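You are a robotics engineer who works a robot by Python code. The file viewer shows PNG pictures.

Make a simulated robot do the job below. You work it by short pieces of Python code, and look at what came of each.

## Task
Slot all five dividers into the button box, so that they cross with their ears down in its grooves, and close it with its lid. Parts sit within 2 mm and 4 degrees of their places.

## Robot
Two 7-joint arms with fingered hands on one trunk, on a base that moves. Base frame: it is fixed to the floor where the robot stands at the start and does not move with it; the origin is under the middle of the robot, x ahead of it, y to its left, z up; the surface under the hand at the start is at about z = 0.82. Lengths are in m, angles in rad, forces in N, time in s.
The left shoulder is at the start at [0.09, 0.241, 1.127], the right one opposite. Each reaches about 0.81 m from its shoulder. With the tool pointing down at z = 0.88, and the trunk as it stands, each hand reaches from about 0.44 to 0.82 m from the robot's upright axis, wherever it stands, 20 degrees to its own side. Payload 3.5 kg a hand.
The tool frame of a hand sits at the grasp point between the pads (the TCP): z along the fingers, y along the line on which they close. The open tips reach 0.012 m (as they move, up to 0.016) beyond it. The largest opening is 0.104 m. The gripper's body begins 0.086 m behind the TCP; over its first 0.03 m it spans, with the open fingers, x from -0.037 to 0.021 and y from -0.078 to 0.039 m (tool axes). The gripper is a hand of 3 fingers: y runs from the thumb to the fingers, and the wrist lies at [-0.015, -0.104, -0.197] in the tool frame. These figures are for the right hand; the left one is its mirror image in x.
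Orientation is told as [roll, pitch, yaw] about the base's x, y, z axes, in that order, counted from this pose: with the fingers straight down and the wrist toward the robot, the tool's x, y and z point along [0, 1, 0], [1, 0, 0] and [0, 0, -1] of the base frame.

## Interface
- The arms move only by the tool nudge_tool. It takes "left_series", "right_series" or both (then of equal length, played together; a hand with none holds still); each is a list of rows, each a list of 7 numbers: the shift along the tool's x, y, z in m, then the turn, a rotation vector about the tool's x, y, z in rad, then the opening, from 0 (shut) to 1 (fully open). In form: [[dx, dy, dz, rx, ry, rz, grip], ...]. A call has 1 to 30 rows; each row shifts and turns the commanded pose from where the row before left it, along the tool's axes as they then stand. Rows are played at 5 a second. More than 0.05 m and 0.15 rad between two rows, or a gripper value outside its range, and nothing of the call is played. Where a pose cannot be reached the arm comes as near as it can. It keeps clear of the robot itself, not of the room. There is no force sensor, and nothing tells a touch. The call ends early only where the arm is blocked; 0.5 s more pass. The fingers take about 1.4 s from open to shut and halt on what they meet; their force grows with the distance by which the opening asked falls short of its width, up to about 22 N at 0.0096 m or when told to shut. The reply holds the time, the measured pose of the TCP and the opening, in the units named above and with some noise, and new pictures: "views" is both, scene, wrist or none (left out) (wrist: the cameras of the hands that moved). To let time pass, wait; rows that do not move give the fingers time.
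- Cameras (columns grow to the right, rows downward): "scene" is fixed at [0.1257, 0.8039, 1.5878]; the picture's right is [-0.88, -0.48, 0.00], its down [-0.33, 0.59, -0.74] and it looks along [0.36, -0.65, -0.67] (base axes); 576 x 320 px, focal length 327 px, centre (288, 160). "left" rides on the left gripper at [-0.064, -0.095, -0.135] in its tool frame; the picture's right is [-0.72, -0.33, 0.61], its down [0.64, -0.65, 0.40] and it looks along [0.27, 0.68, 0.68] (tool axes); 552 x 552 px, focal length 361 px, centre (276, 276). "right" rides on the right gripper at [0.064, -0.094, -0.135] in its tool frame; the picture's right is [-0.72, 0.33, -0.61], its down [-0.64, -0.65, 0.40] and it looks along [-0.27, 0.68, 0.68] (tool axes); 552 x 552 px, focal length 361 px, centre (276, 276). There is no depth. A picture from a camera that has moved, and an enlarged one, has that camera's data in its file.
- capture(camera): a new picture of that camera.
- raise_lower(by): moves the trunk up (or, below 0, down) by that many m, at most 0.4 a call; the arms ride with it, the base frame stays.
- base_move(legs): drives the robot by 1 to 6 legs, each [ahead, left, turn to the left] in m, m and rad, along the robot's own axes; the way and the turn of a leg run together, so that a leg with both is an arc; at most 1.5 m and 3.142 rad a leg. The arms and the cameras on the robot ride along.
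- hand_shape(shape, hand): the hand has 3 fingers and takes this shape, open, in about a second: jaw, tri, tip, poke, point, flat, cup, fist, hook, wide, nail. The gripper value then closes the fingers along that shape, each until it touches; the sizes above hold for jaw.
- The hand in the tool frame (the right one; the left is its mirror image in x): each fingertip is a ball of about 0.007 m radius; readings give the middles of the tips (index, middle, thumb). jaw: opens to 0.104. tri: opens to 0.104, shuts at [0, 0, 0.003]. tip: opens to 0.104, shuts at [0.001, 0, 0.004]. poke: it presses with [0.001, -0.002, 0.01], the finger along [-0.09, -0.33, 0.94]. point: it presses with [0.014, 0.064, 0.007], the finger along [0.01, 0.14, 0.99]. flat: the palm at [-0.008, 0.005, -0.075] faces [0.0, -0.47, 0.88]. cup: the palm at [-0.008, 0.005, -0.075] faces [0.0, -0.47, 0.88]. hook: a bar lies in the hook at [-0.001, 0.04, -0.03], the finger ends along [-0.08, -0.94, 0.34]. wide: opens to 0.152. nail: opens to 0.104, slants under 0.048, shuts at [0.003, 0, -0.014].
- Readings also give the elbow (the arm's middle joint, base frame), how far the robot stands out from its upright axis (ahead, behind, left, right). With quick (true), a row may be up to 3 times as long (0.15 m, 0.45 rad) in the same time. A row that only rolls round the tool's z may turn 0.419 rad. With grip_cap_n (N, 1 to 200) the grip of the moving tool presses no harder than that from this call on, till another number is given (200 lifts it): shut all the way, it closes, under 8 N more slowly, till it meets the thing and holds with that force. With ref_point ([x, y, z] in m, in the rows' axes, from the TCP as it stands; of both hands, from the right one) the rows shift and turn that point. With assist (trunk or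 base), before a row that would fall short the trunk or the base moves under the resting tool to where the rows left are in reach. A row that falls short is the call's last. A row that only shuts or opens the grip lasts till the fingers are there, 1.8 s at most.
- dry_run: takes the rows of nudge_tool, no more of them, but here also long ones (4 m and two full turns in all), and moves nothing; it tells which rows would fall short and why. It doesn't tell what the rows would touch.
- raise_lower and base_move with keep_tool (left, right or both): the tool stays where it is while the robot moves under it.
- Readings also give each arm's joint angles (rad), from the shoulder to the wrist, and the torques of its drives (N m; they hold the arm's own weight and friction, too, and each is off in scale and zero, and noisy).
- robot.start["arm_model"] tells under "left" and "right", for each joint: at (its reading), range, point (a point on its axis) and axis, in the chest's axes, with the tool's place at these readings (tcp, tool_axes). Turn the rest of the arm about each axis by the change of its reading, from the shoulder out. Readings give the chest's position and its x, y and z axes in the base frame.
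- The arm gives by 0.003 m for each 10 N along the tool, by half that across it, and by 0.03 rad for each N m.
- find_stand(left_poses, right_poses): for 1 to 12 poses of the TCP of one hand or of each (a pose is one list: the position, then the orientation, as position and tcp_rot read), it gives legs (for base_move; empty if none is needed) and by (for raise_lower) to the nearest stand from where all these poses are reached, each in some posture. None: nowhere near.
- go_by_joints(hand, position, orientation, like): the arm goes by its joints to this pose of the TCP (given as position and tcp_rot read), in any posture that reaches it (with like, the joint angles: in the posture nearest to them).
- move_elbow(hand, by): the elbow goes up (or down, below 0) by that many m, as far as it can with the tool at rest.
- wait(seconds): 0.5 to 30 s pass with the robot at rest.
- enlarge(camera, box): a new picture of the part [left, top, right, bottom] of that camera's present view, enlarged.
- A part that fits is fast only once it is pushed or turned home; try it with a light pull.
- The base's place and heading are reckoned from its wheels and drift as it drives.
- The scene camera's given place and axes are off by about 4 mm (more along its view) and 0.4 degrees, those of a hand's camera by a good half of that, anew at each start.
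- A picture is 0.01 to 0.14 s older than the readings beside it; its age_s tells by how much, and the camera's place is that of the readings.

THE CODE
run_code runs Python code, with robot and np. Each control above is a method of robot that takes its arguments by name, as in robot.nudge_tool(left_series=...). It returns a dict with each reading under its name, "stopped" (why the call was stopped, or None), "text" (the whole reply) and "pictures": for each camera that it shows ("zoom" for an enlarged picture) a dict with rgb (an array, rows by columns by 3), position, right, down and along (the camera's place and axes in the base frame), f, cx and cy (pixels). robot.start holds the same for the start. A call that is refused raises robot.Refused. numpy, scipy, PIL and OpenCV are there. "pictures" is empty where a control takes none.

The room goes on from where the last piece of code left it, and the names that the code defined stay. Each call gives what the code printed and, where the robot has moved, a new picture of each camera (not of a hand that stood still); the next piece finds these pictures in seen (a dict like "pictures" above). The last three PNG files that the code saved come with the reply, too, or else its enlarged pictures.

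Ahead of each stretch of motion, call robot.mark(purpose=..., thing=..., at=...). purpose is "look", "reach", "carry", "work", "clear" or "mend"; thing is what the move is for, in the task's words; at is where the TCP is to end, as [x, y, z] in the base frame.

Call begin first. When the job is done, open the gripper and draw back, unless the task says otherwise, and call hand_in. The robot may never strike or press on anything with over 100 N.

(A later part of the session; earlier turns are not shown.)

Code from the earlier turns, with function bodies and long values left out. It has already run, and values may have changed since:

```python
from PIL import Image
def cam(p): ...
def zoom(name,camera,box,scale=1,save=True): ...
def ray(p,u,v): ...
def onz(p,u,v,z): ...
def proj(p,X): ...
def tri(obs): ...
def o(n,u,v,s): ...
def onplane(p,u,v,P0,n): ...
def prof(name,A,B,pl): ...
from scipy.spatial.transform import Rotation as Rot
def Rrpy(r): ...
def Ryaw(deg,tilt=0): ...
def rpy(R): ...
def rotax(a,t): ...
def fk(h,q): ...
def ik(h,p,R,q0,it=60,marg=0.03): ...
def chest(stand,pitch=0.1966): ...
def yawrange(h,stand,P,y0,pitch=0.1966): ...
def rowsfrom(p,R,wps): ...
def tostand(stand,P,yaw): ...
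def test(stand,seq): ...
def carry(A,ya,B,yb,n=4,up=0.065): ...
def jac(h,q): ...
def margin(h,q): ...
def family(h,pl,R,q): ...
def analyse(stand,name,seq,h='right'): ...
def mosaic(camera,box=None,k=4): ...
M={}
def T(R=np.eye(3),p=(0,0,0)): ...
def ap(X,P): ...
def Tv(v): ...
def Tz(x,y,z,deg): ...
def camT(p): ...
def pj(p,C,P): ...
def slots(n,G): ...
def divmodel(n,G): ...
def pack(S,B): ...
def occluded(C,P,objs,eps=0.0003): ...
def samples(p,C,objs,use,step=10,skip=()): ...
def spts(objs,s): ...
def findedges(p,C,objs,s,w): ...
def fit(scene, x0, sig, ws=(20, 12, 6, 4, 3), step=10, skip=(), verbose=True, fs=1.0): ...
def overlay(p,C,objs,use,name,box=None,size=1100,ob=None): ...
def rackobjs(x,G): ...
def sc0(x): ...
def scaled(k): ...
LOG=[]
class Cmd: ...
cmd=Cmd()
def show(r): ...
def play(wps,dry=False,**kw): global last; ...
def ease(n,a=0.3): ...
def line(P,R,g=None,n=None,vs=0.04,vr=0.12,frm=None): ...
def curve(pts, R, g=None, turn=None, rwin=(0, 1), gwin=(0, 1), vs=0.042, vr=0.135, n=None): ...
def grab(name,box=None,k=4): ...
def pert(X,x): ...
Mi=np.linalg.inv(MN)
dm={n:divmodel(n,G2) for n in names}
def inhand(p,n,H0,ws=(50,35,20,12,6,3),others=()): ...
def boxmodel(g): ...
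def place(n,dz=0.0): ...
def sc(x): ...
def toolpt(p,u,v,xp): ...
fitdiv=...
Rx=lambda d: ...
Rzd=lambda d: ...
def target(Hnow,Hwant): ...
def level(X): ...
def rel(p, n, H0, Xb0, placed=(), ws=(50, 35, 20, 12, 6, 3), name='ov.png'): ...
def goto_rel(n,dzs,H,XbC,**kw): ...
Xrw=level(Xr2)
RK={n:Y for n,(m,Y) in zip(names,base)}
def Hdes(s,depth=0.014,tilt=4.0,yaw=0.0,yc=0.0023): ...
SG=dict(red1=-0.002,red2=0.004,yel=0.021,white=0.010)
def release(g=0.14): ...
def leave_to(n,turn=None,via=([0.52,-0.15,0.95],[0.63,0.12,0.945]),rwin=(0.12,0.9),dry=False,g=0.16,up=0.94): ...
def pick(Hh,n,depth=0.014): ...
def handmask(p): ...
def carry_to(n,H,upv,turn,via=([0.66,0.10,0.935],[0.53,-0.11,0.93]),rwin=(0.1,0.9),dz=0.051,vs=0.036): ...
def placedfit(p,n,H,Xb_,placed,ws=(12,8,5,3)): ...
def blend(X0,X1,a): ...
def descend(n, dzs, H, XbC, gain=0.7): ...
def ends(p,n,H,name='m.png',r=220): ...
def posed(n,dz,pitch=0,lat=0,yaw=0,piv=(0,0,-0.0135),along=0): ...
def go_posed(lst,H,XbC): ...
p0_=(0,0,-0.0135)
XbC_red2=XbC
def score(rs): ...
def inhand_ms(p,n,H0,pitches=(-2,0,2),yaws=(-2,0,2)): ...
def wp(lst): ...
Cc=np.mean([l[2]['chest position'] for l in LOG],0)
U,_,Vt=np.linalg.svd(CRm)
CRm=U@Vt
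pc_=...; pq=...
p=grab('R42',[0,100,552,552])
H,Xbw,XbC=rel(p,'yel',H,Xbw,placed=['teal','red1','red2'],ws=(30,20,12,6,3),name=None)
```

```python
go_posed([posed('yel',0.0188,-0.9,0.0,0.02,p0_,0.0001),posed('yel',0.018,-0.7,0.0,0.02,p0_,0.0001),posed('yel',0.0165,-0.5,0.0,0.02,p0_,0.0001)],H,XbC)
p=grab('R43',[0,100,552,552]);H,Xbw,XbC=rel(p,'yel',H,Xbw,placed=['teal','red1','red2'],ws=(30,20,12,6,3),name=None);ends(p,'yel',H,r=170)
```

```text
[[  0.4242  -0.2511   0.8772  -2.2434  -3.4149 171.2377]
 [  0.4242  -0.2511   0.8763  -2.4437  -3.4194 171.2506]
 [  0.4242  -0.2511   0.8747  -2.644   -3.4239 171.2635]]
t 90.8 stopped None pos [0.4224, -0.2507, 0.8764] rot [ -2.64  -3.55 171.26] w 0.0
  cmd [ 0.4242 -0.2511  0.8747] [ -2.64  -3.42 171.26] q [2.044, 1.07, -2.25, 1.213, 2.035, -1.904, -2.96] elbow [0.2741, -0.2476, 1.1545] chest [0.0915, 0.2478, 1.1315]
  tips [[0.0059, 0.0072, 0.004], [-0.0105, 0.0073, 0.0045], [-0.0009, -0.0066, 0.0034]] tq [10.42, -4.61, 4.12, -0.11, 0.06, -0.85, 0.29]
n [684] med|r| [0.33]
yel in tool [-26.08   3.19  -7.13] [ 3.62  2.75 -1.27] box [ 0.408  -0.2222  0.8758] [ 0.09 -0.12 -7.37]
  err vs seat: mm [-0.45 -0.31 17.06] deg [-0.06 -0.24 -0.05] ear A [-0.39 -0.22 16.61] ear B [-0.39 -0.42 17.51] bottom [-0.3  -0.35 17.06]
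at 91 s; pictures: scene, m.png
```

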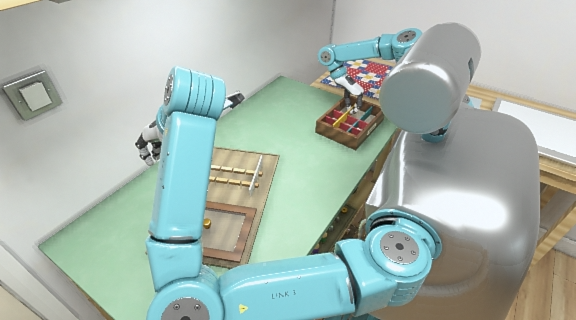

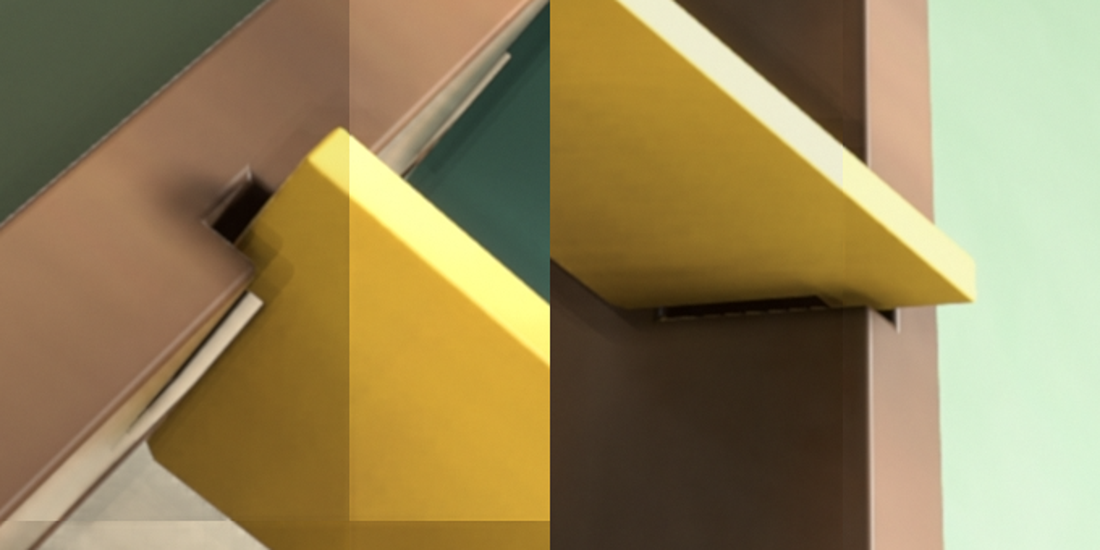

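```python
go_posed([posed('yel',dz,-0.2,-0.00005,0.0,p0_,-0.0002) for dz in(0.016,0.0143,0.012)],H,XbC)
p=grab('R44',[0,100,552,552]);H,Xbw,XbC=rel(p,'yel',H,Xbw,placed=['teal','red1','red2'],ws=(40,30,20,12,6,3),name=None)
overlay(p,camT(p),rel.sc[2],[0,1],'ov.png',box=[0,200,1900,2000],size=1000);
```

```text
[[  0.4245  -0.2514   0.8736  -2.685   -3.3642 171.3194]
 [  0.4245  -0.2514   0.8719  -2.685   -3.3642 171.3194]
 [  0.4245  -0.2514   0.8696  -2.685   -3.3642 171.3194]]
t 91.8 stopped None pos [0.4238, -0.2523, 0.8698] rot [ -2.64  -3.55 171.37] w 0.0
  cmd [ 0.4245 -0.2514  0.8696] [ -2.68  -3.36 171.32] q [2.025, 1.063, -2.248, 1.203, 2.033, -1.894, -2.969] elbow [0.2757, -0.2479, 1.1518] chest [0.0915, 0.2477, 1.1315]
  tips [[0.0059, 0.0072, 0.004], [-0.0105, 0.0073, 0.0045], [-0.0009, -0.0066, 0.0034]] tq [10.27, -3.03, 4.32, 0.0, 0.01, -0.84, 0.21]
n [665] med|r| [0.33]
yel in tool [-26.01   3.24  -7.06] [ 3.52  2.6  -1.25] box [ 0.4088 -0.223   0.8758] [ 0.17 -0.27 -7.57]
  err vs seat: mm [-0.08  0.23 11.05] deg [-0.18 -0.09 -0.05] ear A [-0.06  0.28 10.87] ear B [-0.06  0.1  11.22] bottom [-0.03  0.12 11.05]
at 92 s; pictures: scene, right, ov.png
```

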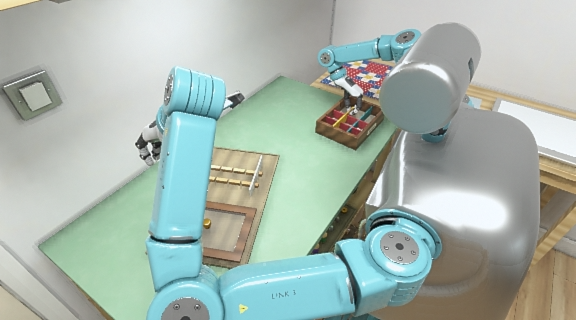

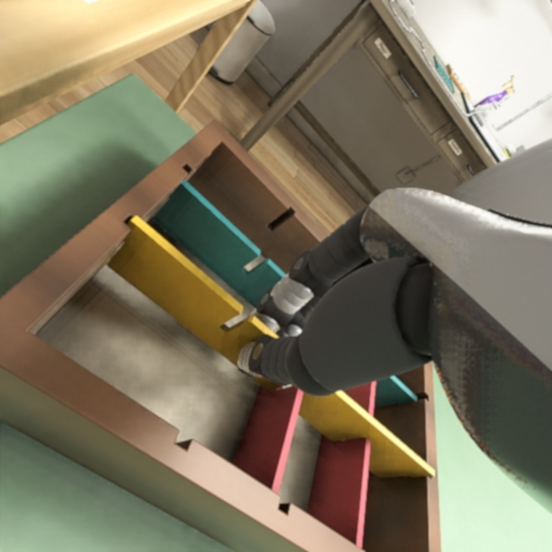

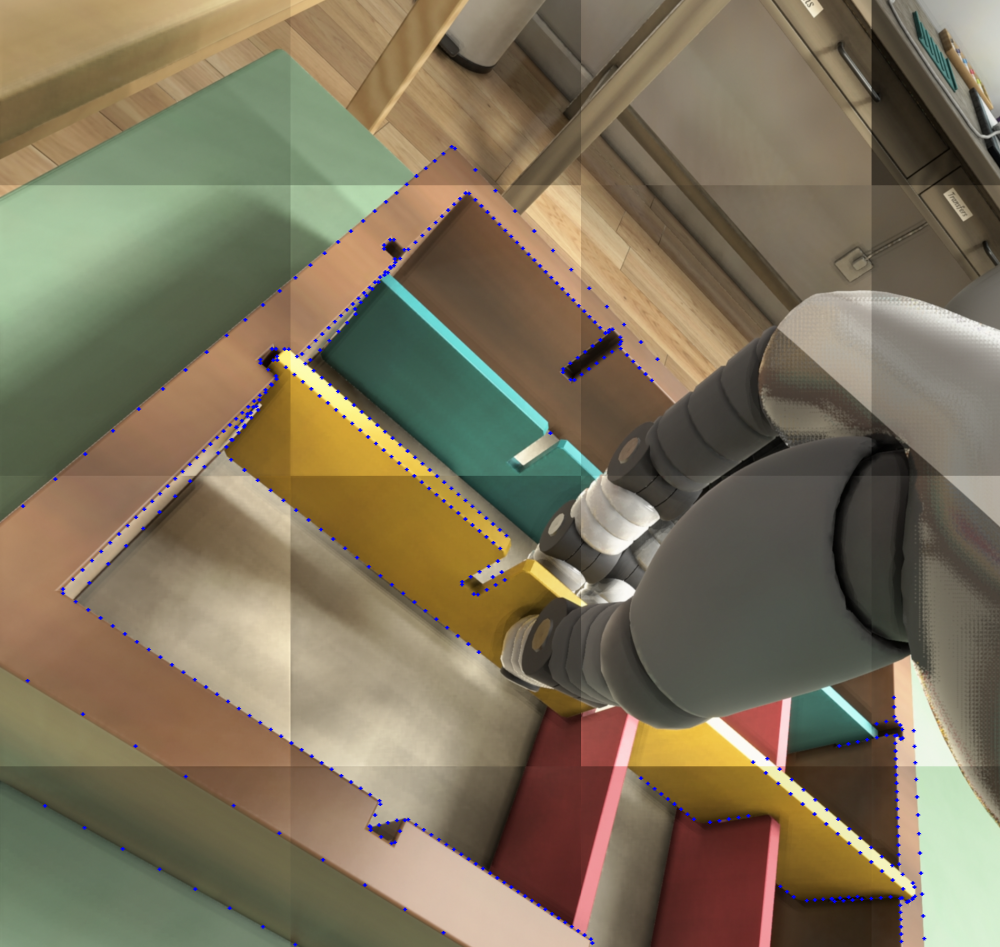

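```python
lst=[posed('yel',dz,-0.05,0.00015,-0.03,p0_,0.0) for dz in(0.0085,0.0045,0.0012,-0.0012)]
r=play(wp(lst),dry=True)
go_posed(lst,H,XbC)
p=grab('R45',[0,60,552,552]);H,Xbw,XbC=rel(p,'yel',H,Xbw,placed=['teal','red1','red2'],ws=(40,30,20,12,6,3),name=None)
placedfit(p,'yel',H,Xbw,['teal','red1','red2'])
overlay(p,camT(p),placedfit.sc[2],[0,1,2,3,4],'ov.png',box=[0,100,1900,2100],size=1000);
```

```text
4 rows: every row is in reach
[[  0.4245  -0.2514   0.8671  -2.7313  -3.1846 171.3378]
 [  0.4245  -0.2514   0.8631  -2.7313  -3.1846 171.3378]
 [  0.4245  -0.2514   0.8598  -2.7313  -3.1846 171.3378]
 [  0.4245  -0.2514   0.8574  -2.7313  -3.1846 171.3378]]
t 93.0 stopped None pos [0.423, -0.2514, 0.8595] rot [ -2.64  -3.55 171.26] w 0.0
  cmd [ 0.4245 -0.2514  0.8574] [ -2.73  -3.18 171.34] q [1.962, 1.068, -2.185, 1.192, 2.005, -1.888, -2.965] elbow [0.2779, -0.2466, 1.1431] chest [0.0927, 0.2478, 1.1325]
  tips [[0.0059, 0.0072, 0.004], [-0.0105, 0.0073, 0.0045], [-0.0009, -0.0066, 0.0034]] tq [9.94, -3.46, 4.14, -0.09, 0.18, -0.62, 0.16]
n [642] med|r| [0.34]
yel in tool [-25.88   3.16  -7.55] [ 3.6   2.49 -1.2 ] box [ 0.4085 -0.2228  0.8755] [ 0.07 -0.29 -7.43]
  err vs seat: mm [0.04 0.24 0.11] deg [-0.11  0.02 -0.13] ear A [0.04 0.45 0.15] ear B [ 0.04 -0.02  0.07] bottom [0.03 0.17 0.11]
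n [273] med|r| [0.28]
  placed teal [-0.24 -0.22  0.22] [-0.01 -0.07  0.04] sd [0.06 0.19 0.15]
  placed red1 [0.19 0.1  0.17] [-0.1   0.06 -0.05] sd [0.24 0.38 0.29]
  placed red2 [-0.   -0.1   0.08] [1.6  0.   0.01] sd [1.   0.34 0.38]
at 93 s; pictures: scene, right, ov.png
```

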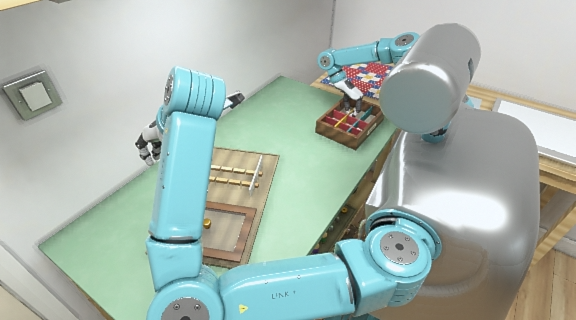

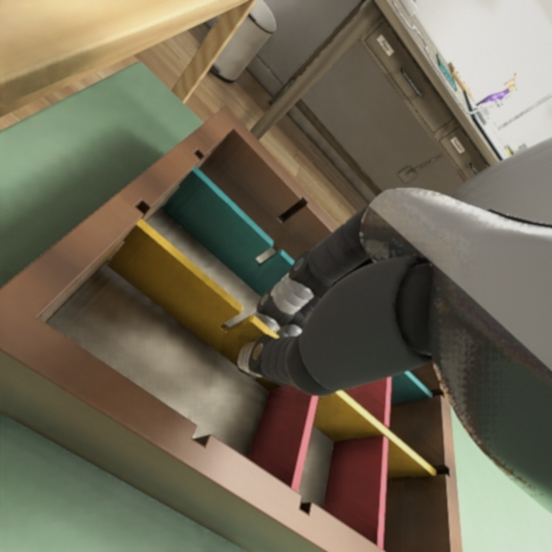

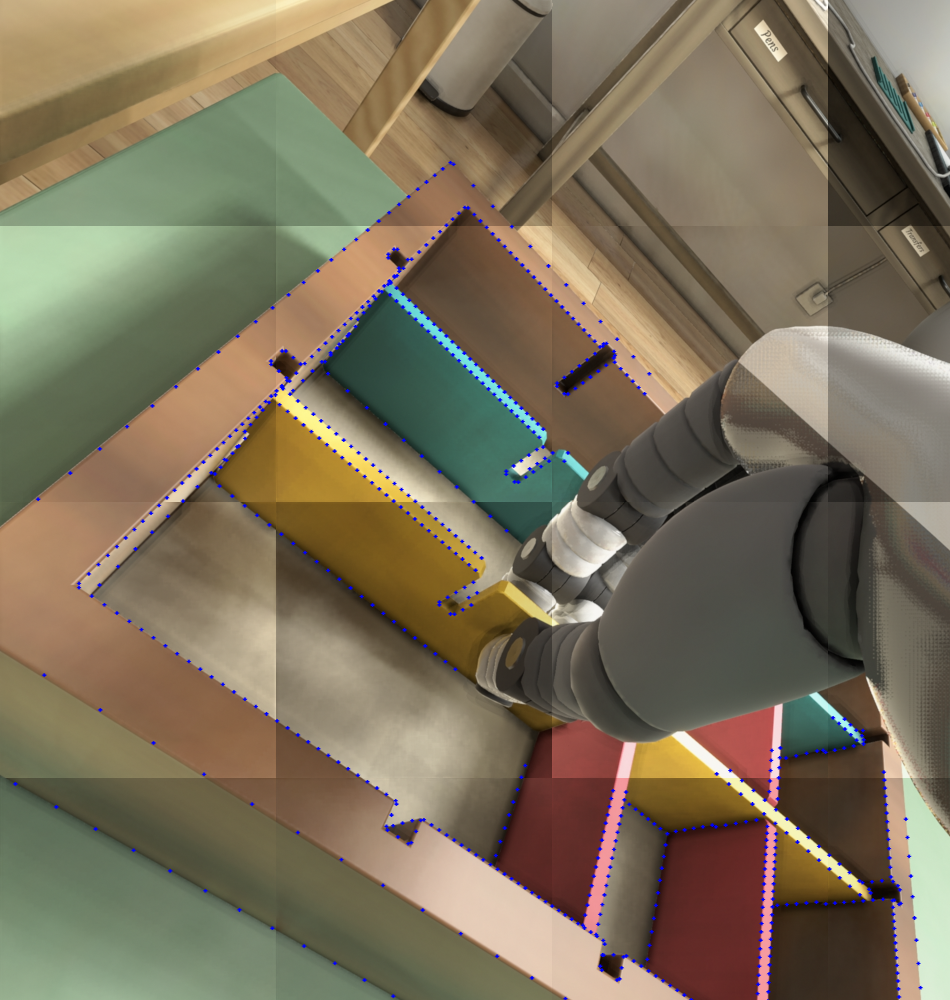

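```python
w0,w,P=leave_to('white',turn=-152,via=([0.52,-0.16,0.935],[0.56,0.07,0.935]),rwin=(0.10,0.92),up=0.925)
print(np.array([[*x[0],*np.degrees(rpy(x[1]))] for x in w])[:8],len(w))
r=play(w0+w,dry=True)
if 'every row' in r['text']:
    robot.mark(purpose='clear',thing='yellow divider',at=[0.4245,-0.2514,0.92])
    play(w0)
    robot.mark(purpose='reach',thing='white divider',at=[float(P[0]),float(P[1]),0.85])
    play(w)
    p=grab('R46',[0,0,414,552])
    X,Hh=fitdiv(p,'white',Xrw@RK['white'],sig=(0.003,0.03))
    overlay(*fitdiv.sc,'ov.png',size=1000)
    zoom('k','scene',[305,94,401,152],1.5)
```

```text
[[  0.4245  -0.2514   0.8674  -2.7313  -3.1846 171.3378]
 [  0.4245  -0.2514   0.8878  -2.7313  -3.1846 171.3378]
 [  0.4265  -0.2495   0.9164  -2.7203  -3.1859 170.7242]
 [  0.4417  -0.235    0.9246  -2.5897  -3.201  163.4552]
 [  0.4583  -0.2191   0.9282  -2.4559  -3.2164 156.0068]
 [  0.475   -0.203    0.9303  -2.3221  -3.2319 148.5584]
 [  0.4899  -0.1851   0.9318  -2.1883  -3.2474 141.11  ]
 [  0.5022  -0.1654   0.9329  -2.0545  -3.2628 133.6615]] 26
27 rows: every row is in reach
t 94.4 stopped None pos [0.4236, -0.2511, 0.8586] rot [ -2.64  -3.55 171.26] w 0.0153
  cmd [ 0.4245 -0.2514  0.8574] [ -2.73  -3.18 171.34] q [1.962, 1.068, -2.185, 1.192, 2.005, -1.887, -2.965] elbow [0.2777, -0.2431, 1.143] chest [0.0929, 0.2477, 1.1325]
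  tips [[0.0057, 0.0152, 0.0043], [-0.0111, 0.0141, 0.0046], [-0.0008, -0.0149, 0.0031]] tq [10.76, -3.15, 4.24, 0.38, 0.07, -0.95, 0.22]
t 100.1 stopped None pos [0.5622, 0.2073, 0.8852] rot [-0.17 -3.55 19.54] w 0.0171
  cmd [0.5625 0.2086 0.8859] [ 0.   -3.5  19.32] q [2.068, 0.403, -2.094, 1.925, 0.897, -0.908, 1.527] elbow [0.3887, -0.0908, 1.1961] chest [0.0921, 0.247, 1.1316]
  tips [[0.0057, 0.0152, 0.0043], [-0.0114, 0.0146, 0.0039], [0.0007, -0.016, 0.0028]] tq [12.7, 0.27, 5.2, 0.06, -0.28, -0.09, 0.21]
n [148] med|r| [0.47]
white world [0.5676 0.2025 0.8628] [  0.34  -0.15 109.32] | in tool mm [-5.81  1.7  23.77] [3.92 0.25 0.18]
at 100 s; pictures: scene, right, ov.png, k.png
```

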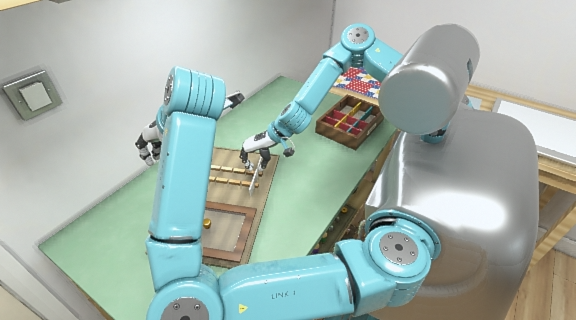

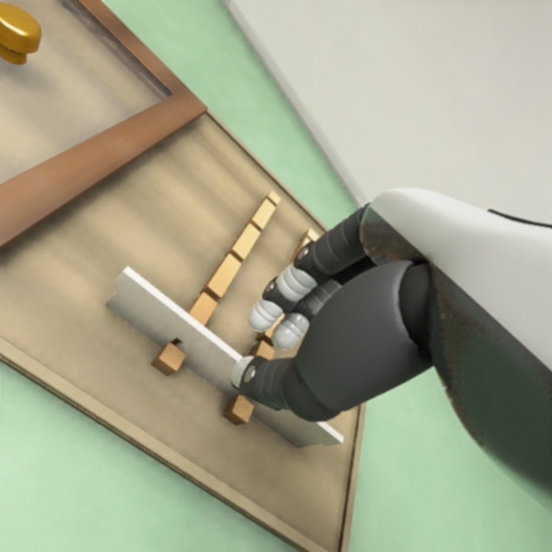

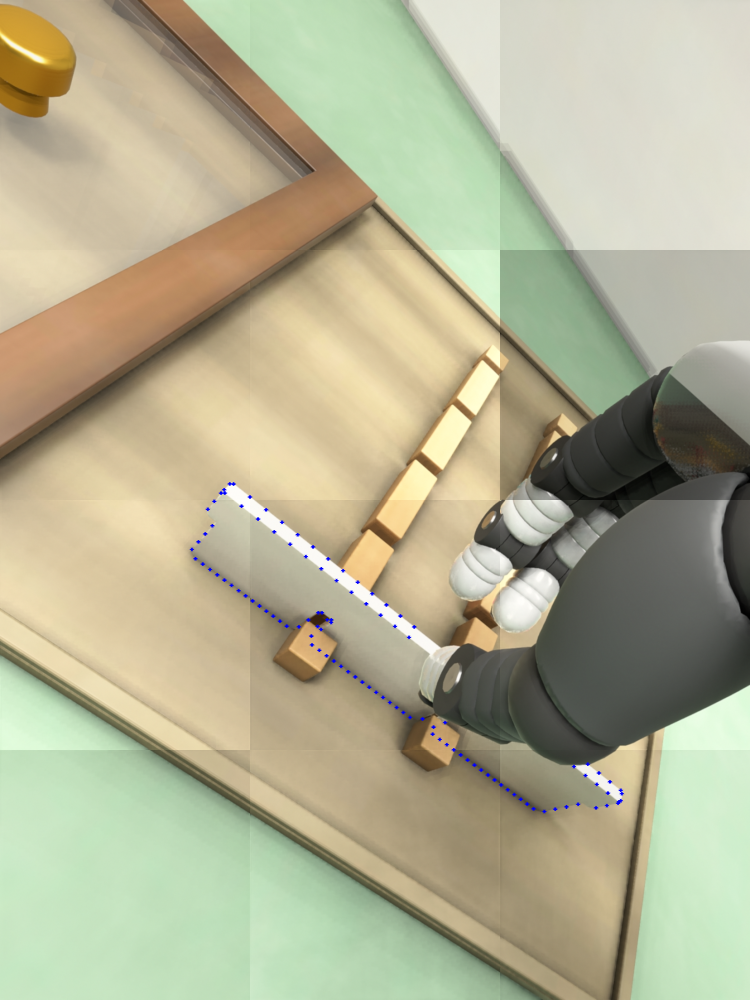

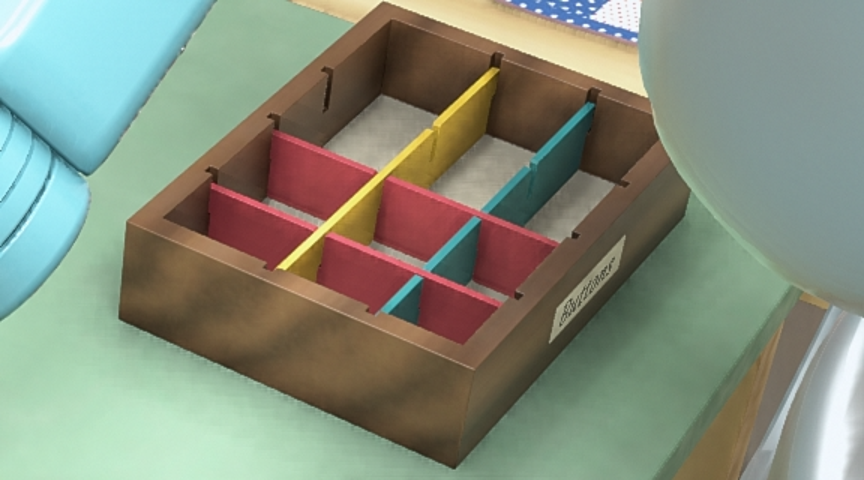

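```python
SG['white']=0.0095
upv=pick(Hh,'white',depth=0.0125)
p=grab('R47',[0,100,414,514]);H=inhand_ms(p,'white',Hdes(SG['white'],depth=0.013),pitches=(0,),yaws=(-1,1));H=inhand(p,'white',H,ws=(6,3))
overlay(*inhand.sc,'ov.png',size=900);
```

```text
t 102.7 stopped None pos [0.5615, 0.2115, 0.8533] rot [ 0.34 -2.92 19.02] w 0.001
  cmd [0.5625 0.2125 0.8532] [ 0.26 -3.08 19.13] q [1.986, 0.37, -2.117, 1.881, 0.817, -0.897, 1.583] elbow [0.3947, -0.0808, 1.1789] chest [0.092, 0.2474, 1.1321]
  tips [[0.0059, 0.0047, 0.0045], [-0.011, 0.0063, 0.0041], [0.0005, -0.0103, 0.002]] tq [12.63, -0.13, 5.17, 0.93, -0.19, -0.13, 0.16]
inliers 75.0 of 128
n [128] med|r| [0.62]
white in tool: pos mm [-10.7    0.2   -8.14] rot deg [-0.45 -0.39 -0.07] sd [0.07 0.23 0.31] [0.17 0.22 0.14]
at 103 s; pictures: scene, right, ov.png
```

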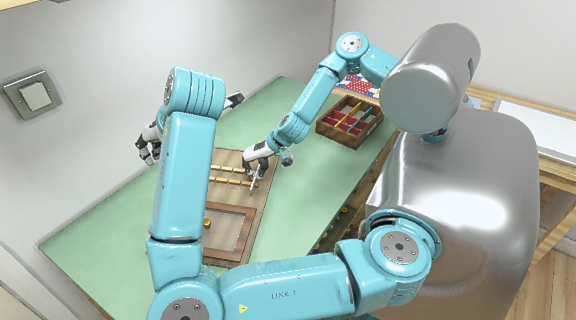

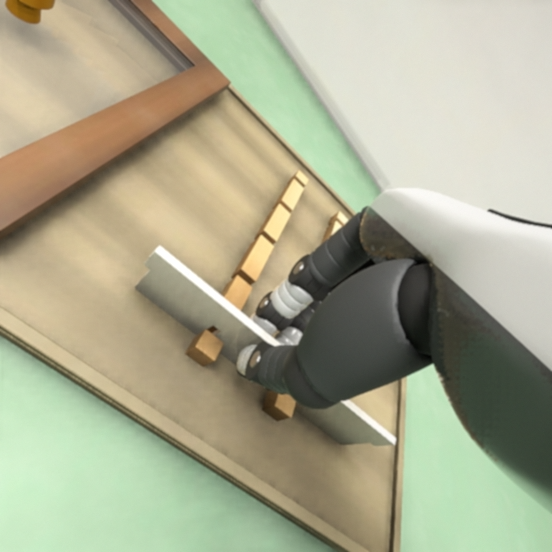

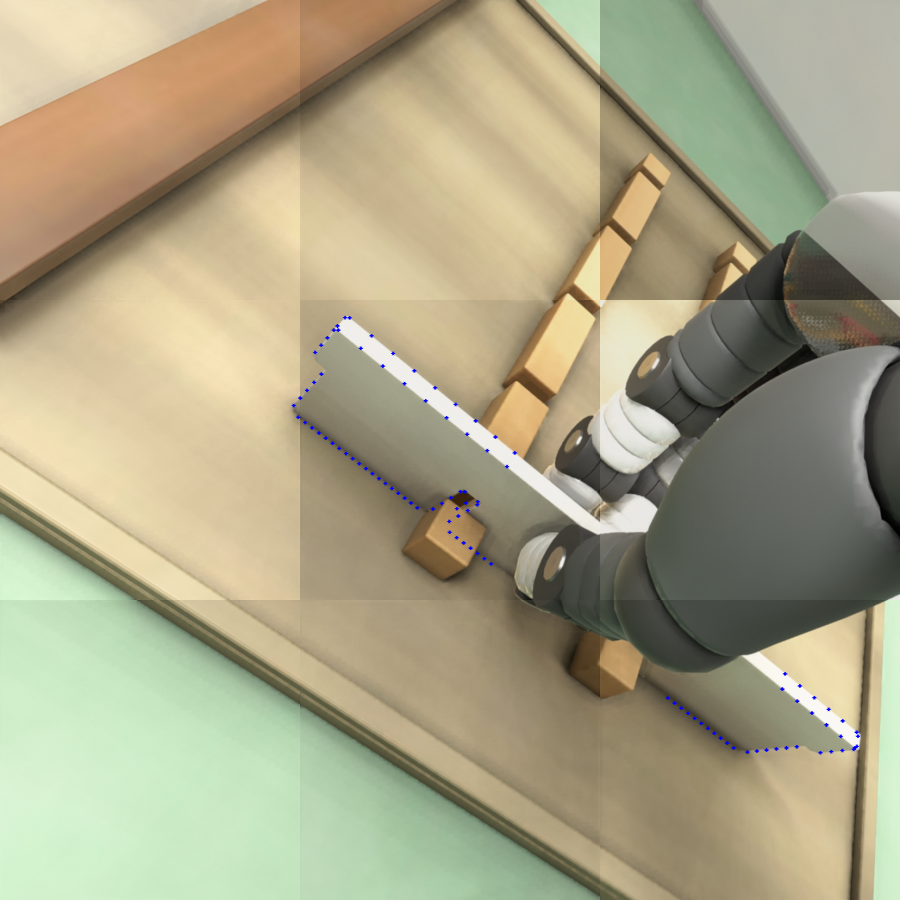

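```python
upv=(cmd.R@H[:3,:3])[:,2];upv=(upv*0.7+np.array([0,0,0.3]))
Hp=Hdes(0.0107,depth=0.0116,tilt=2.0,yaw=2.5,yc=0.0003)
XbC=XbC_red2
w,P=carry_to('white',Hp,upv,63,via=([0.555,0.05,0.935],[0.49,-0.18,0.933]),dz=0.053)
r=play(w+[(P-[0,0,0.054],w[-1][1],cmd.g)],dry=True)
if 'every row' in r['text']:
    robot.mark(purpose='carry',thing='white divider',at=[float(P[0]),float(P[1]),0.858])
    play(w)
    p=grab('R48',[0,100,414,552]);H=inhand_ms(p,'white',Hp)
    H,Xbw,XbC=rel(p,'white',H,Xbw,placed=['teal','red1','red2','yel'],ws=(35,20,12,6,3),name=None)
    placedfit(p,'white',H,Xbw,['teal','red1','red2','yel'])
    overlay(p,camT(p),placedfit.sc[2],range(6),'ov.png',box=[0,300,1656,2208],size=1200)
```

```text
22 rows: every row is in reach
t 107.4 stopped None pos [0.393, -0.2639, 0.9114] rot [-0.17 -1.83 85.14] w 0.0012
  cmd [ 0.3925 -0.2647  0.9105] [-0.35 -2.01 84.97] q [2.063, 1.607, -1.92, 1.419, 2.241, -1.588, -1.689] elbow [0.1298, -0.2954, 1.1225] chest [0.0932, 0.2471, 1.1298]
  tips [[0.0062, 0.0043, 0.0041], [-0.011, 0.0063, 0.0041], [0.0005, -0.0103, 0.002]] tq [5.83, -5.3, 5.28, 1.54, 0.37, -0.36, 0.19]
inliers 129.0 of 146
n [574] med|r| [0.4]
white in tool [-11.04   0.69  -9.12] [ 2.73  0.3  -3.6 ] box [ 0.4093 -0.2225  0.8756] [-0.04  0.06 -7.48]
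  err vs seat: mm [-0.41 -1.93 52.45] deg [ 0.91 -0.02  6.17] ear A [  0.03 -10.05  52.36] ear B [-0.87  6.63 52.54] bottom [-0.43 -1.37 52.45]
n [425] med|r| [0.27]
  placed teal [ 0.26 -0.41 -0.01] [-0.15  0.01  0.09] sd [0.15 0.08 0.34]
  placed red1 [-0.09  0.15  0.34] [-0.21 -0.02  0.04] sd [0.14 0.37 0.32]
  placed red2 [ 0.   -0.28  0.21] [0.49 0.03 0.03] sd [1.   0.34 0.39]
  placed yel [-0.44  0.17  0.07] [ 0.12  0.04 -0.02] sd [0.19 0.21 0.38]
at 107 s; pictures: scene, right, ov.png
```

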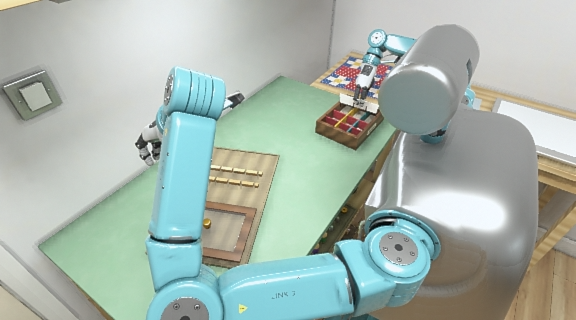

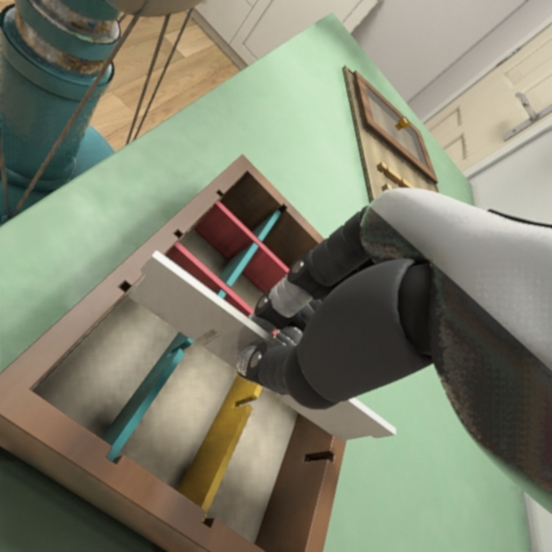

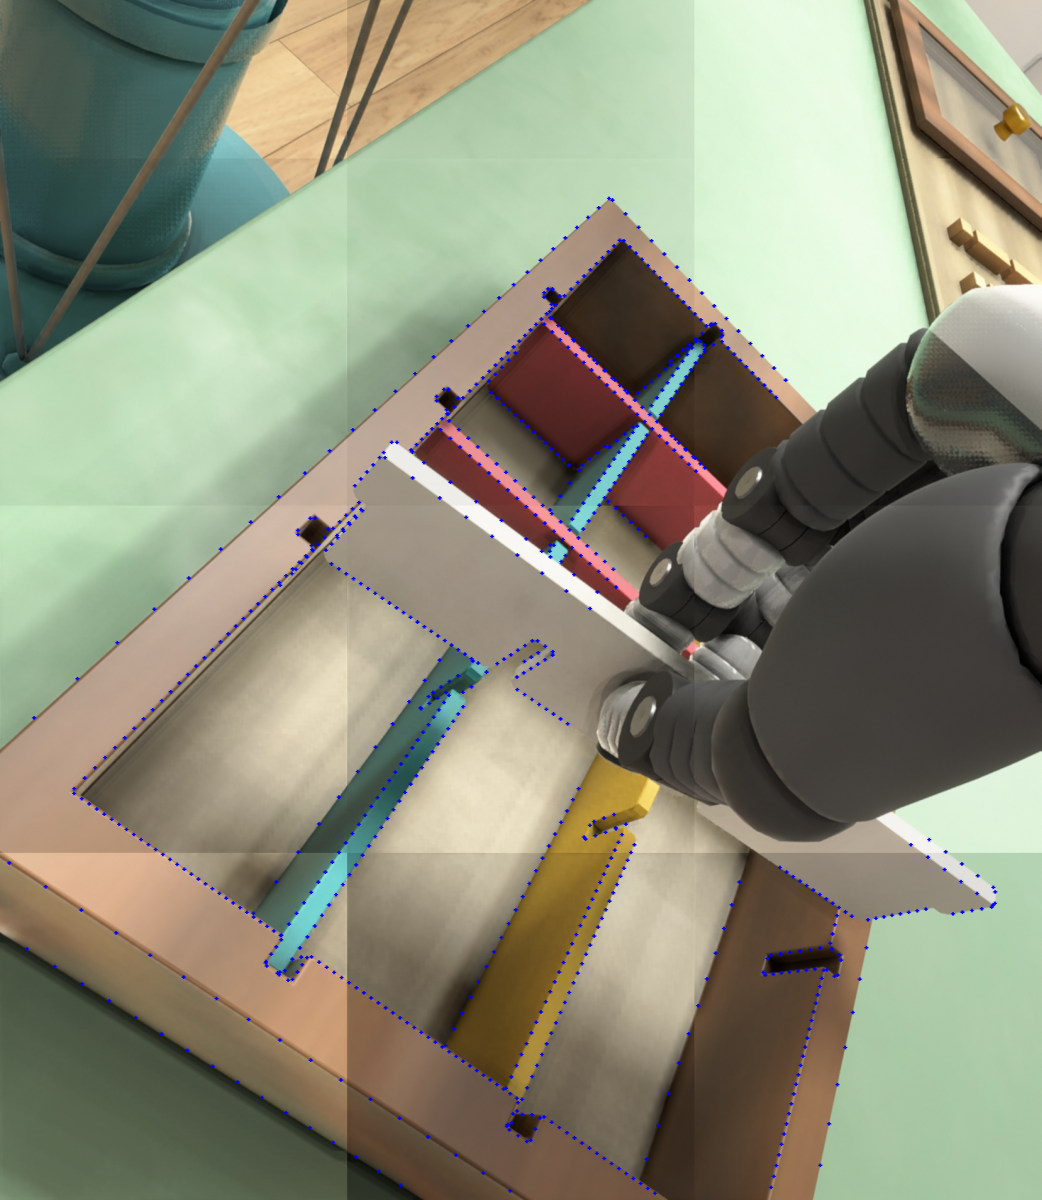

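```python
ALL4=['teal','red1','red2','yel']
go_posed([posed('white',0.0515,0,-0.0006,2.0,p0_,-0.0003),posed('white',0.048,0,-0.0002,0.2,p0_,-0.0003),posed('white',0.043,0,-0.0002,0,p0_,-0.0003),posed('white',0.0385,0,-0.0002,0,p0_,-0.0003)],H,XbC)
p=grab('R49',[0,100,414,552]);H,Xbw,XbC=rel(p,'white',H,Xbw,placed=ALL4,ws=(20,12,6,3),name=None)
overlay(p,camT(p),rel.sc[2],[0,1],'ov.png',box=[0,300,1656,2000],size=1000);
```

```text
[[ 0.3923 -0.265   0.9096 -0.3456 -2.9322 80.8021]
 [ 0.3923 -0.2651  0.9061 -0.3393 -2.9363 79.0018]
 [ 0.3923 -0.265   0.9011 -0.3386 -2.9367 78.8018]
 [ 0.3923 -0.265   0.8966 -0.3386 -2.9367 78.8018]]
t 108.6 stopped None pos [0.3914, -0.2648, 0.8969] rot [-0.11 -2.86 78.95] w 0.0012
  cmd [ 0.3923 -0.265   0.8966] [-0.34 -2.94 78.8 ] q [2.033, 1.644, -1.932, 1.438, 2.262, -1.497, -1.644] elbow [0.1223, -0.2962, 1.1182] chest [0.0933, 0.247, 1.1298]
  tips [[0.0062, 0.0043, 0.0041], [-0.011, 0.0063, 0.0041], [0.0005, -0.0103, 0.002]] tq [5.58, -5.14, 5.44, 1.12, 0.46, -0.28, 0.2]
n [577] med|r| [0.32]
white in tool [-11.03   0.89  -8.86] [ 2.88  0.13 -3.43] box [ 0.4085 -0.2222  0.8759] [-0.   -0.04 -7.43]
  err vs seat: mm [ 0.47  0.39 38.15] deg [-0.03  0.   -0.19] ear A [ 0.47  0.64 38.15] ear B [ 0.47  0.13 38.15] bottom [ 0.47  0.37 38.15]
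at 109 s; pictures: scene, right, ov.png
```

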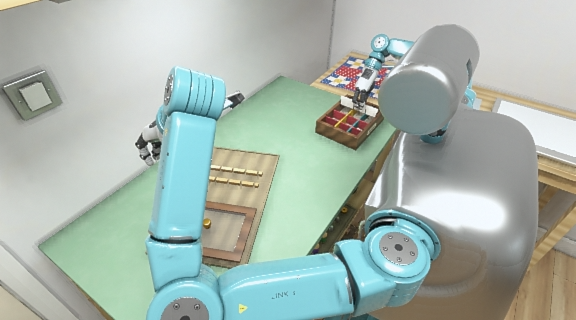

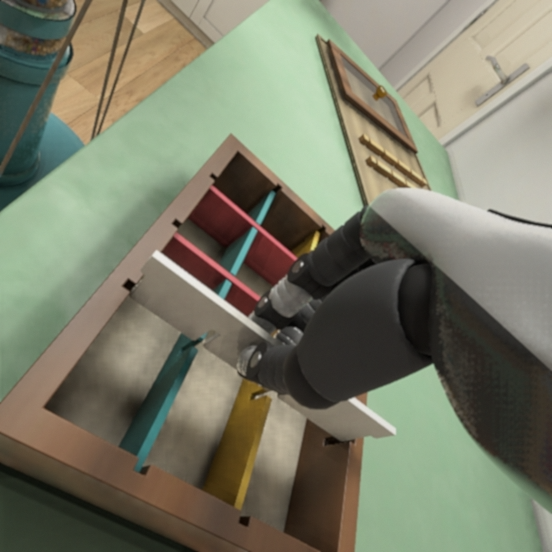

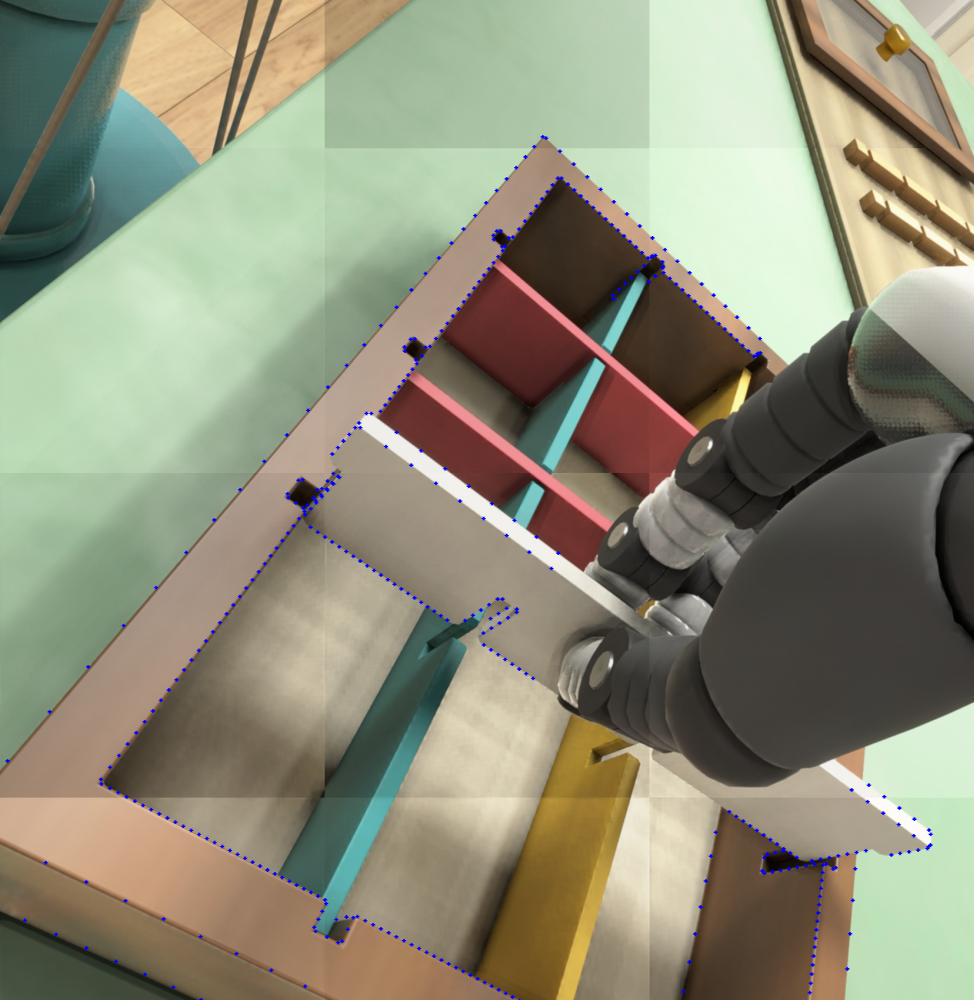

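```python
go_posed([posed('white',dz,0,0.0001,-0.06,p0_,0.0) for dz in(0.036,0.031,0.026,0.0233)],H,XbC)
p=grab('R50',[0,100,414,552]);H,Xbw,XbC=rel(p,'white',H,Xbw,placed=ALL4,ws=(20,12,6,3),name=None);ends(p,'white',H,r=160)
```

```text
[[ 0.3929 -0.2648  0.8944 -0.3396 -2.9015 78.9312]
 [ 0.3929 -0.2648  0.8894 -0.3396 -2.9015 78.9312]
 [ 0.3929 -0.2648  0.8844 -0.3396 -2.9015 78.9312]
 [ 0.3929 -0.2648  0.8817 -0.3396 -2.9015 78.9312]]
t 109.7 stopped None pos [0.3934, -0.2649, 0.8833] rot [-0.11 -2.98 78.95] w 0.0011
  cmd [ 0.3929 -0.2648  0.8817] [-0.34 -2.9  78.93] q [2.004, 1.635, -1.957, 1.429, 2.278, -1.459, -1.679] elbow [0.1195, -0.2964, 1.1181] chest [0.0932, 0.247, 1.1298]
  tips [[0.0062, 0.0043, 0.0041], [-0.011, 0.0063, 0.0041], [0.0005, -0.0103, 0.002]] tq [5.7, -3.98, 5.45, 0.95, 0.43, -0.34, 0.18]
n [567] med|r| [0.33]
white in tool [-10.89   1.    -8.77] [ 2.86 -0.08 -3.16] box [ 0.4093 -0.2209  0.8761] [-0.09 -0.15 -7.42]
  err vs seat: mm [ 0.52  0.1  23.55] deg [-0.08  0.21 -0.46] ear A [ 0.47  0.7  23.83] ear B [ 0.47 -0.53 23.27] bottom [ 0.39  0.05 23.55]
at 110 s; pictures: scene, right, m.png
```

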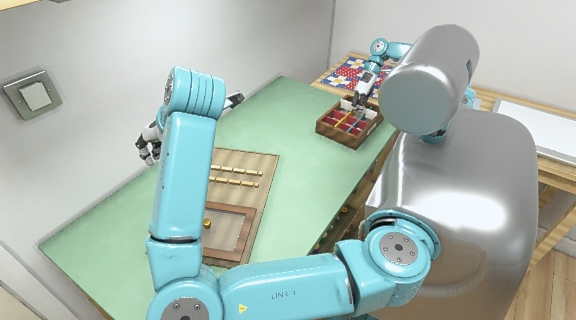

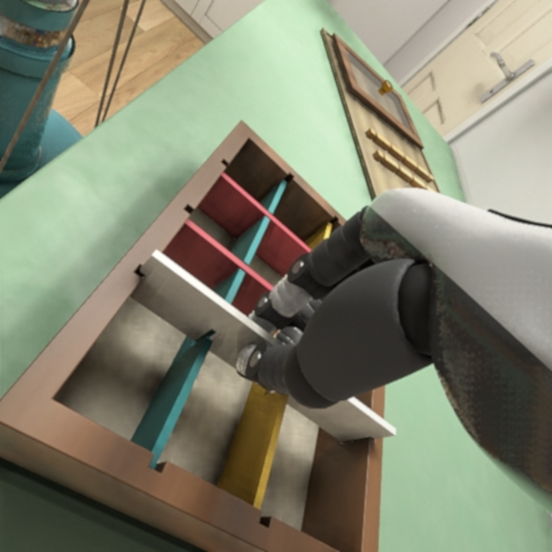

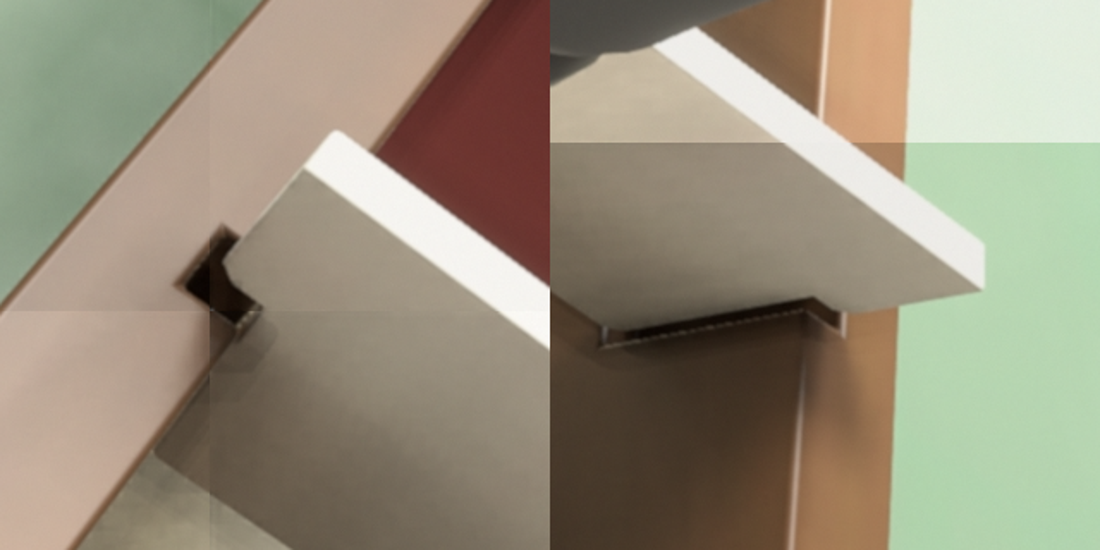

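```python
rows=[]
for k in('R48','R49','R50'):
    q=M[k];Tl=camT(q)@Mi;ims=[]
    for e in(1,-1):
        u,v=proj(q,ap(Tl@H,[e*0.074,0,-0.008])).astype(int);u=min(u,1656-90)
        ims.append(overlay(q,camT(q),[(dm['white'],Tl@H)],[0],None,box=[u-90,v-90,u+90,v+90],size=400))
    rows.append(np.vstack(ims))
Image.fromarray(np.hstack(rows)).save('m.png')
```

```text
at 110 s; pictures: m.png
```

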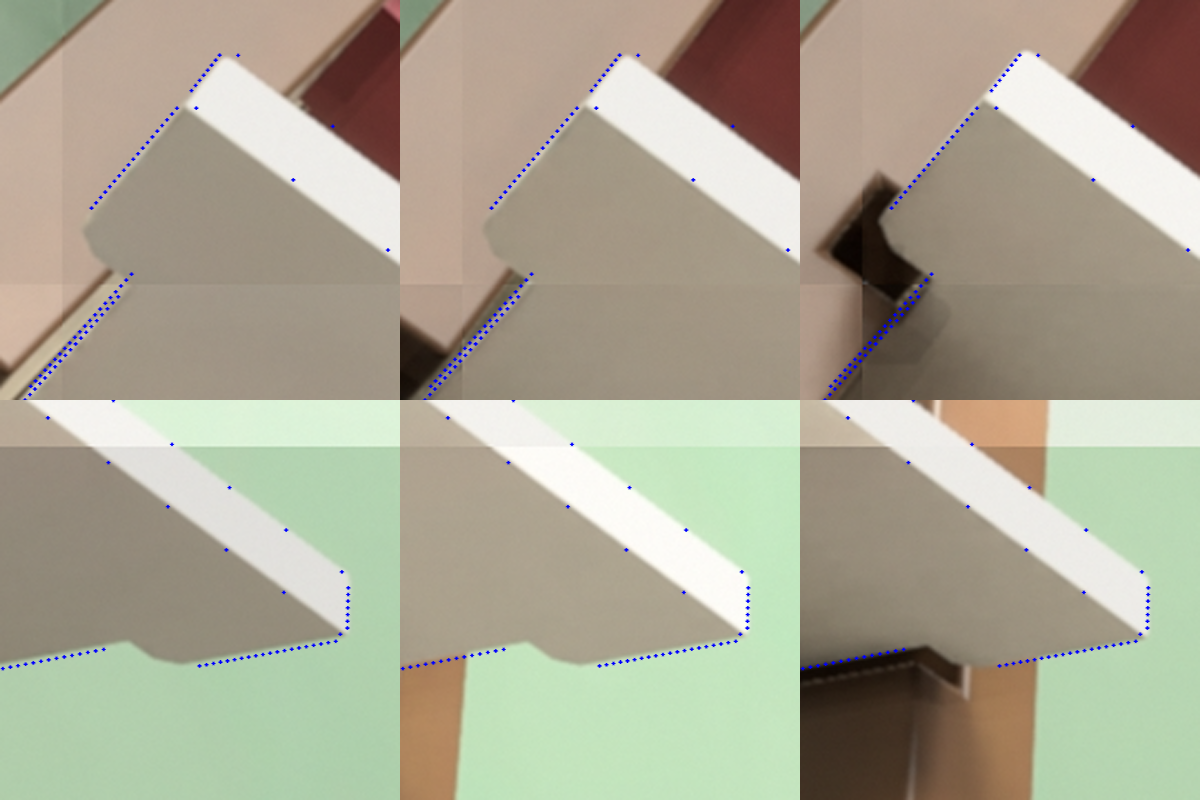

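```python
go_posed([posed('white',dz,0.05,0.0,-0.07,p0_,0.0001) for dz in(0.0229,0.0216,0.0193)],H,XbC)
p=grab('R51',[0,100,414,552]);H,Xbw,XbC=rel(p,'white',H,Xbw,placed=ALL4,ws=(30,20,12,6,3),name=None);ends(p,'white',H,r=160)
```

```text
[[ 0.3933 -0.2649  0.8811 -0.1874 -2.8128 79.3083]
 [ 0.3933 -0.2649  0.8798 -0.1874 -2.8128 79.3083]
 [ 0.3933 -0.2649  0.8775 -0.1874 -2.8128 79.3083]]
t 110.6 stopped None pos [0.393, -0.2644, 0.8776] rot [-0.06 -2.92 79.35] w 0.0011
  cmd [ 0.3933 -0.2649  0.8775] [-0.19 -2.81 79.31] q [1.993, 1.627, -1.965, 1.422, 2.286, -1.45, -1.698] elbow [0.1244, -0.2951, 1.1172] chest [0.0933, 0.2471, 1.1298]
  tips [[0.0062, 0.0043, 0.0041], [-0.011, 0.0063, 0.0041], [0.0005, -0.0103, 0.002]] tq [5.55, -4.5, 5.12, 0.67, 0.36, -0.41, 0.21]
n [574] med|r| [0.33]
white in tool [-11.47   0.89  -8.44] [ 2.95  2.82 -3.06] box [ 0.4098 -0.2229  0.8768] [-0.15 -0.09 -7.5 ]
  err vs seat: mm [-0.96 -0.39 18.75] deg [-0.06 -2.72  0.03] ear A [-0.23 -0.45 15.08] ear B [-0.41 -0.36 22.45] bottom [ 0.71 -0.43 18.79]
at 111 s; pictures: scene, right, m.png
```

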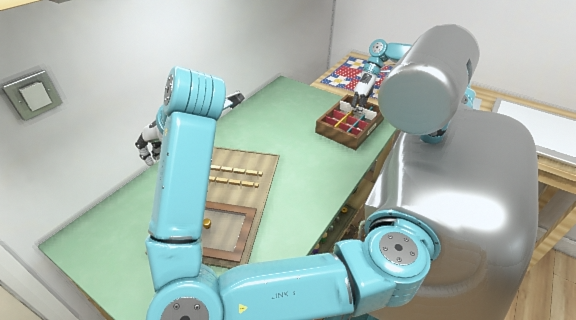

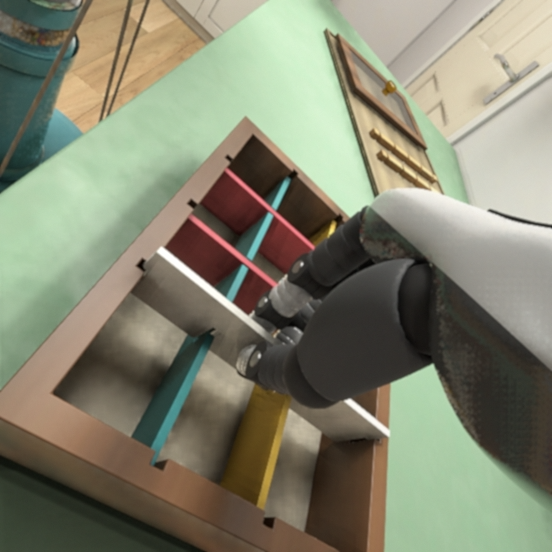

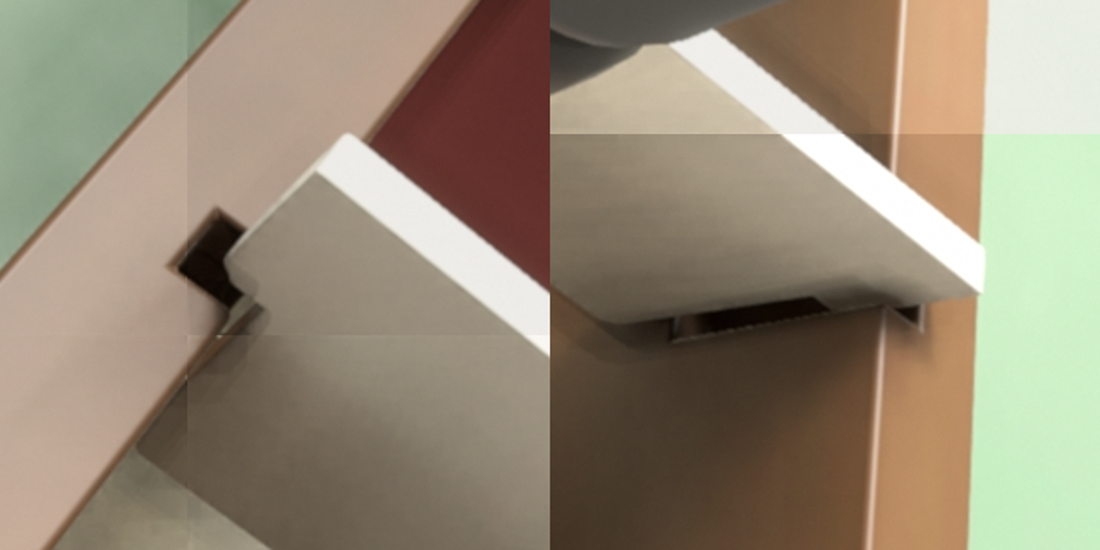

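```python
Dn=np.linalg.inv(place('white'))@np.linalg.inv(XbC)@T(cmd.R,cmd.p)@H
def shifted(n,Dn,al,lat,dz,yaw=0,pitch=0): return place(n)@T(np.eye(3),(al,lat,dz))@Dn@T(Rzd(yaw)@Rot.from_euler('y',pitch,degrees=True).as_matrix())
go_posed([shifted('white',Dn,0.0,0.0003,0.0012,0.1),shifted('white',Dn,0.0001,0.0006,0.0016,0.15),shifted('white',Dn,0.0001,0.0006,0.0004,0.15)],H,XbC)
p=grab('R52',[0,100,414,552]);H=inhand_ms(p,'white',H,pitches=(-2.5,0),yaws=(0,));H,Xbw,XbC=rel(p,'white',H,Xbw,placed=ALL4,ws=(20,12,6,3),name=None);ends(p,'white',H,r=160)
```

```text
[[ 0.3933 -0.2652  0.8787 -0.187  -2.8173 79.4081]
 [ 0.3931 -0.2655  0.8791 -0.1868 -2.8195 79.4581]
 [ 0.3931 -0.2655  0.8779 -0.1868 -2.8195 79.4581]]
t 111.5 stopped None pos [0.3921, -0.2649, 0.8778] rot [-0.06 -2.92 79.47] w 0.0007
  cmd [ 0.3931 -0.2655  0.8779] [-0.19 -2.82 79.46] q [1.993, 1.627, -1.963, 1.417, 2.286, -1.454, -1.702] elbow [0.1239, -0.2945, 1.1142] chest [0.0932, 0.2472, 1.1298]
  tips [[0.0062, 0.0043, 0.0041], [-0.011, 0.0063, 0.0041], [0.0, -0.0089, 0.0013]] tq [5.63, -4.41, 5.41, 0.5, 0.33, -0.32, 0.14]
inliers 122.0 of 148
n [572] med|r| [0.39]
white in tool [-10.92   0.93  -9.  ] [ 3.04  0.79 -3.25] box [ 0.4109 -0.2221  0.8767] [ 0.05 -0.06 -7.59]
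  err vs seat: mm [-0.04  0.79 19.84] deg [ 0.07 -0.65  0.18] ear A [ 0.12  0.56 18.97] ear B [ 0.11  1.06 20.72] bottom [ 0.36  0.83 19.84]
at 112 s; pictures: scene, m.png
```

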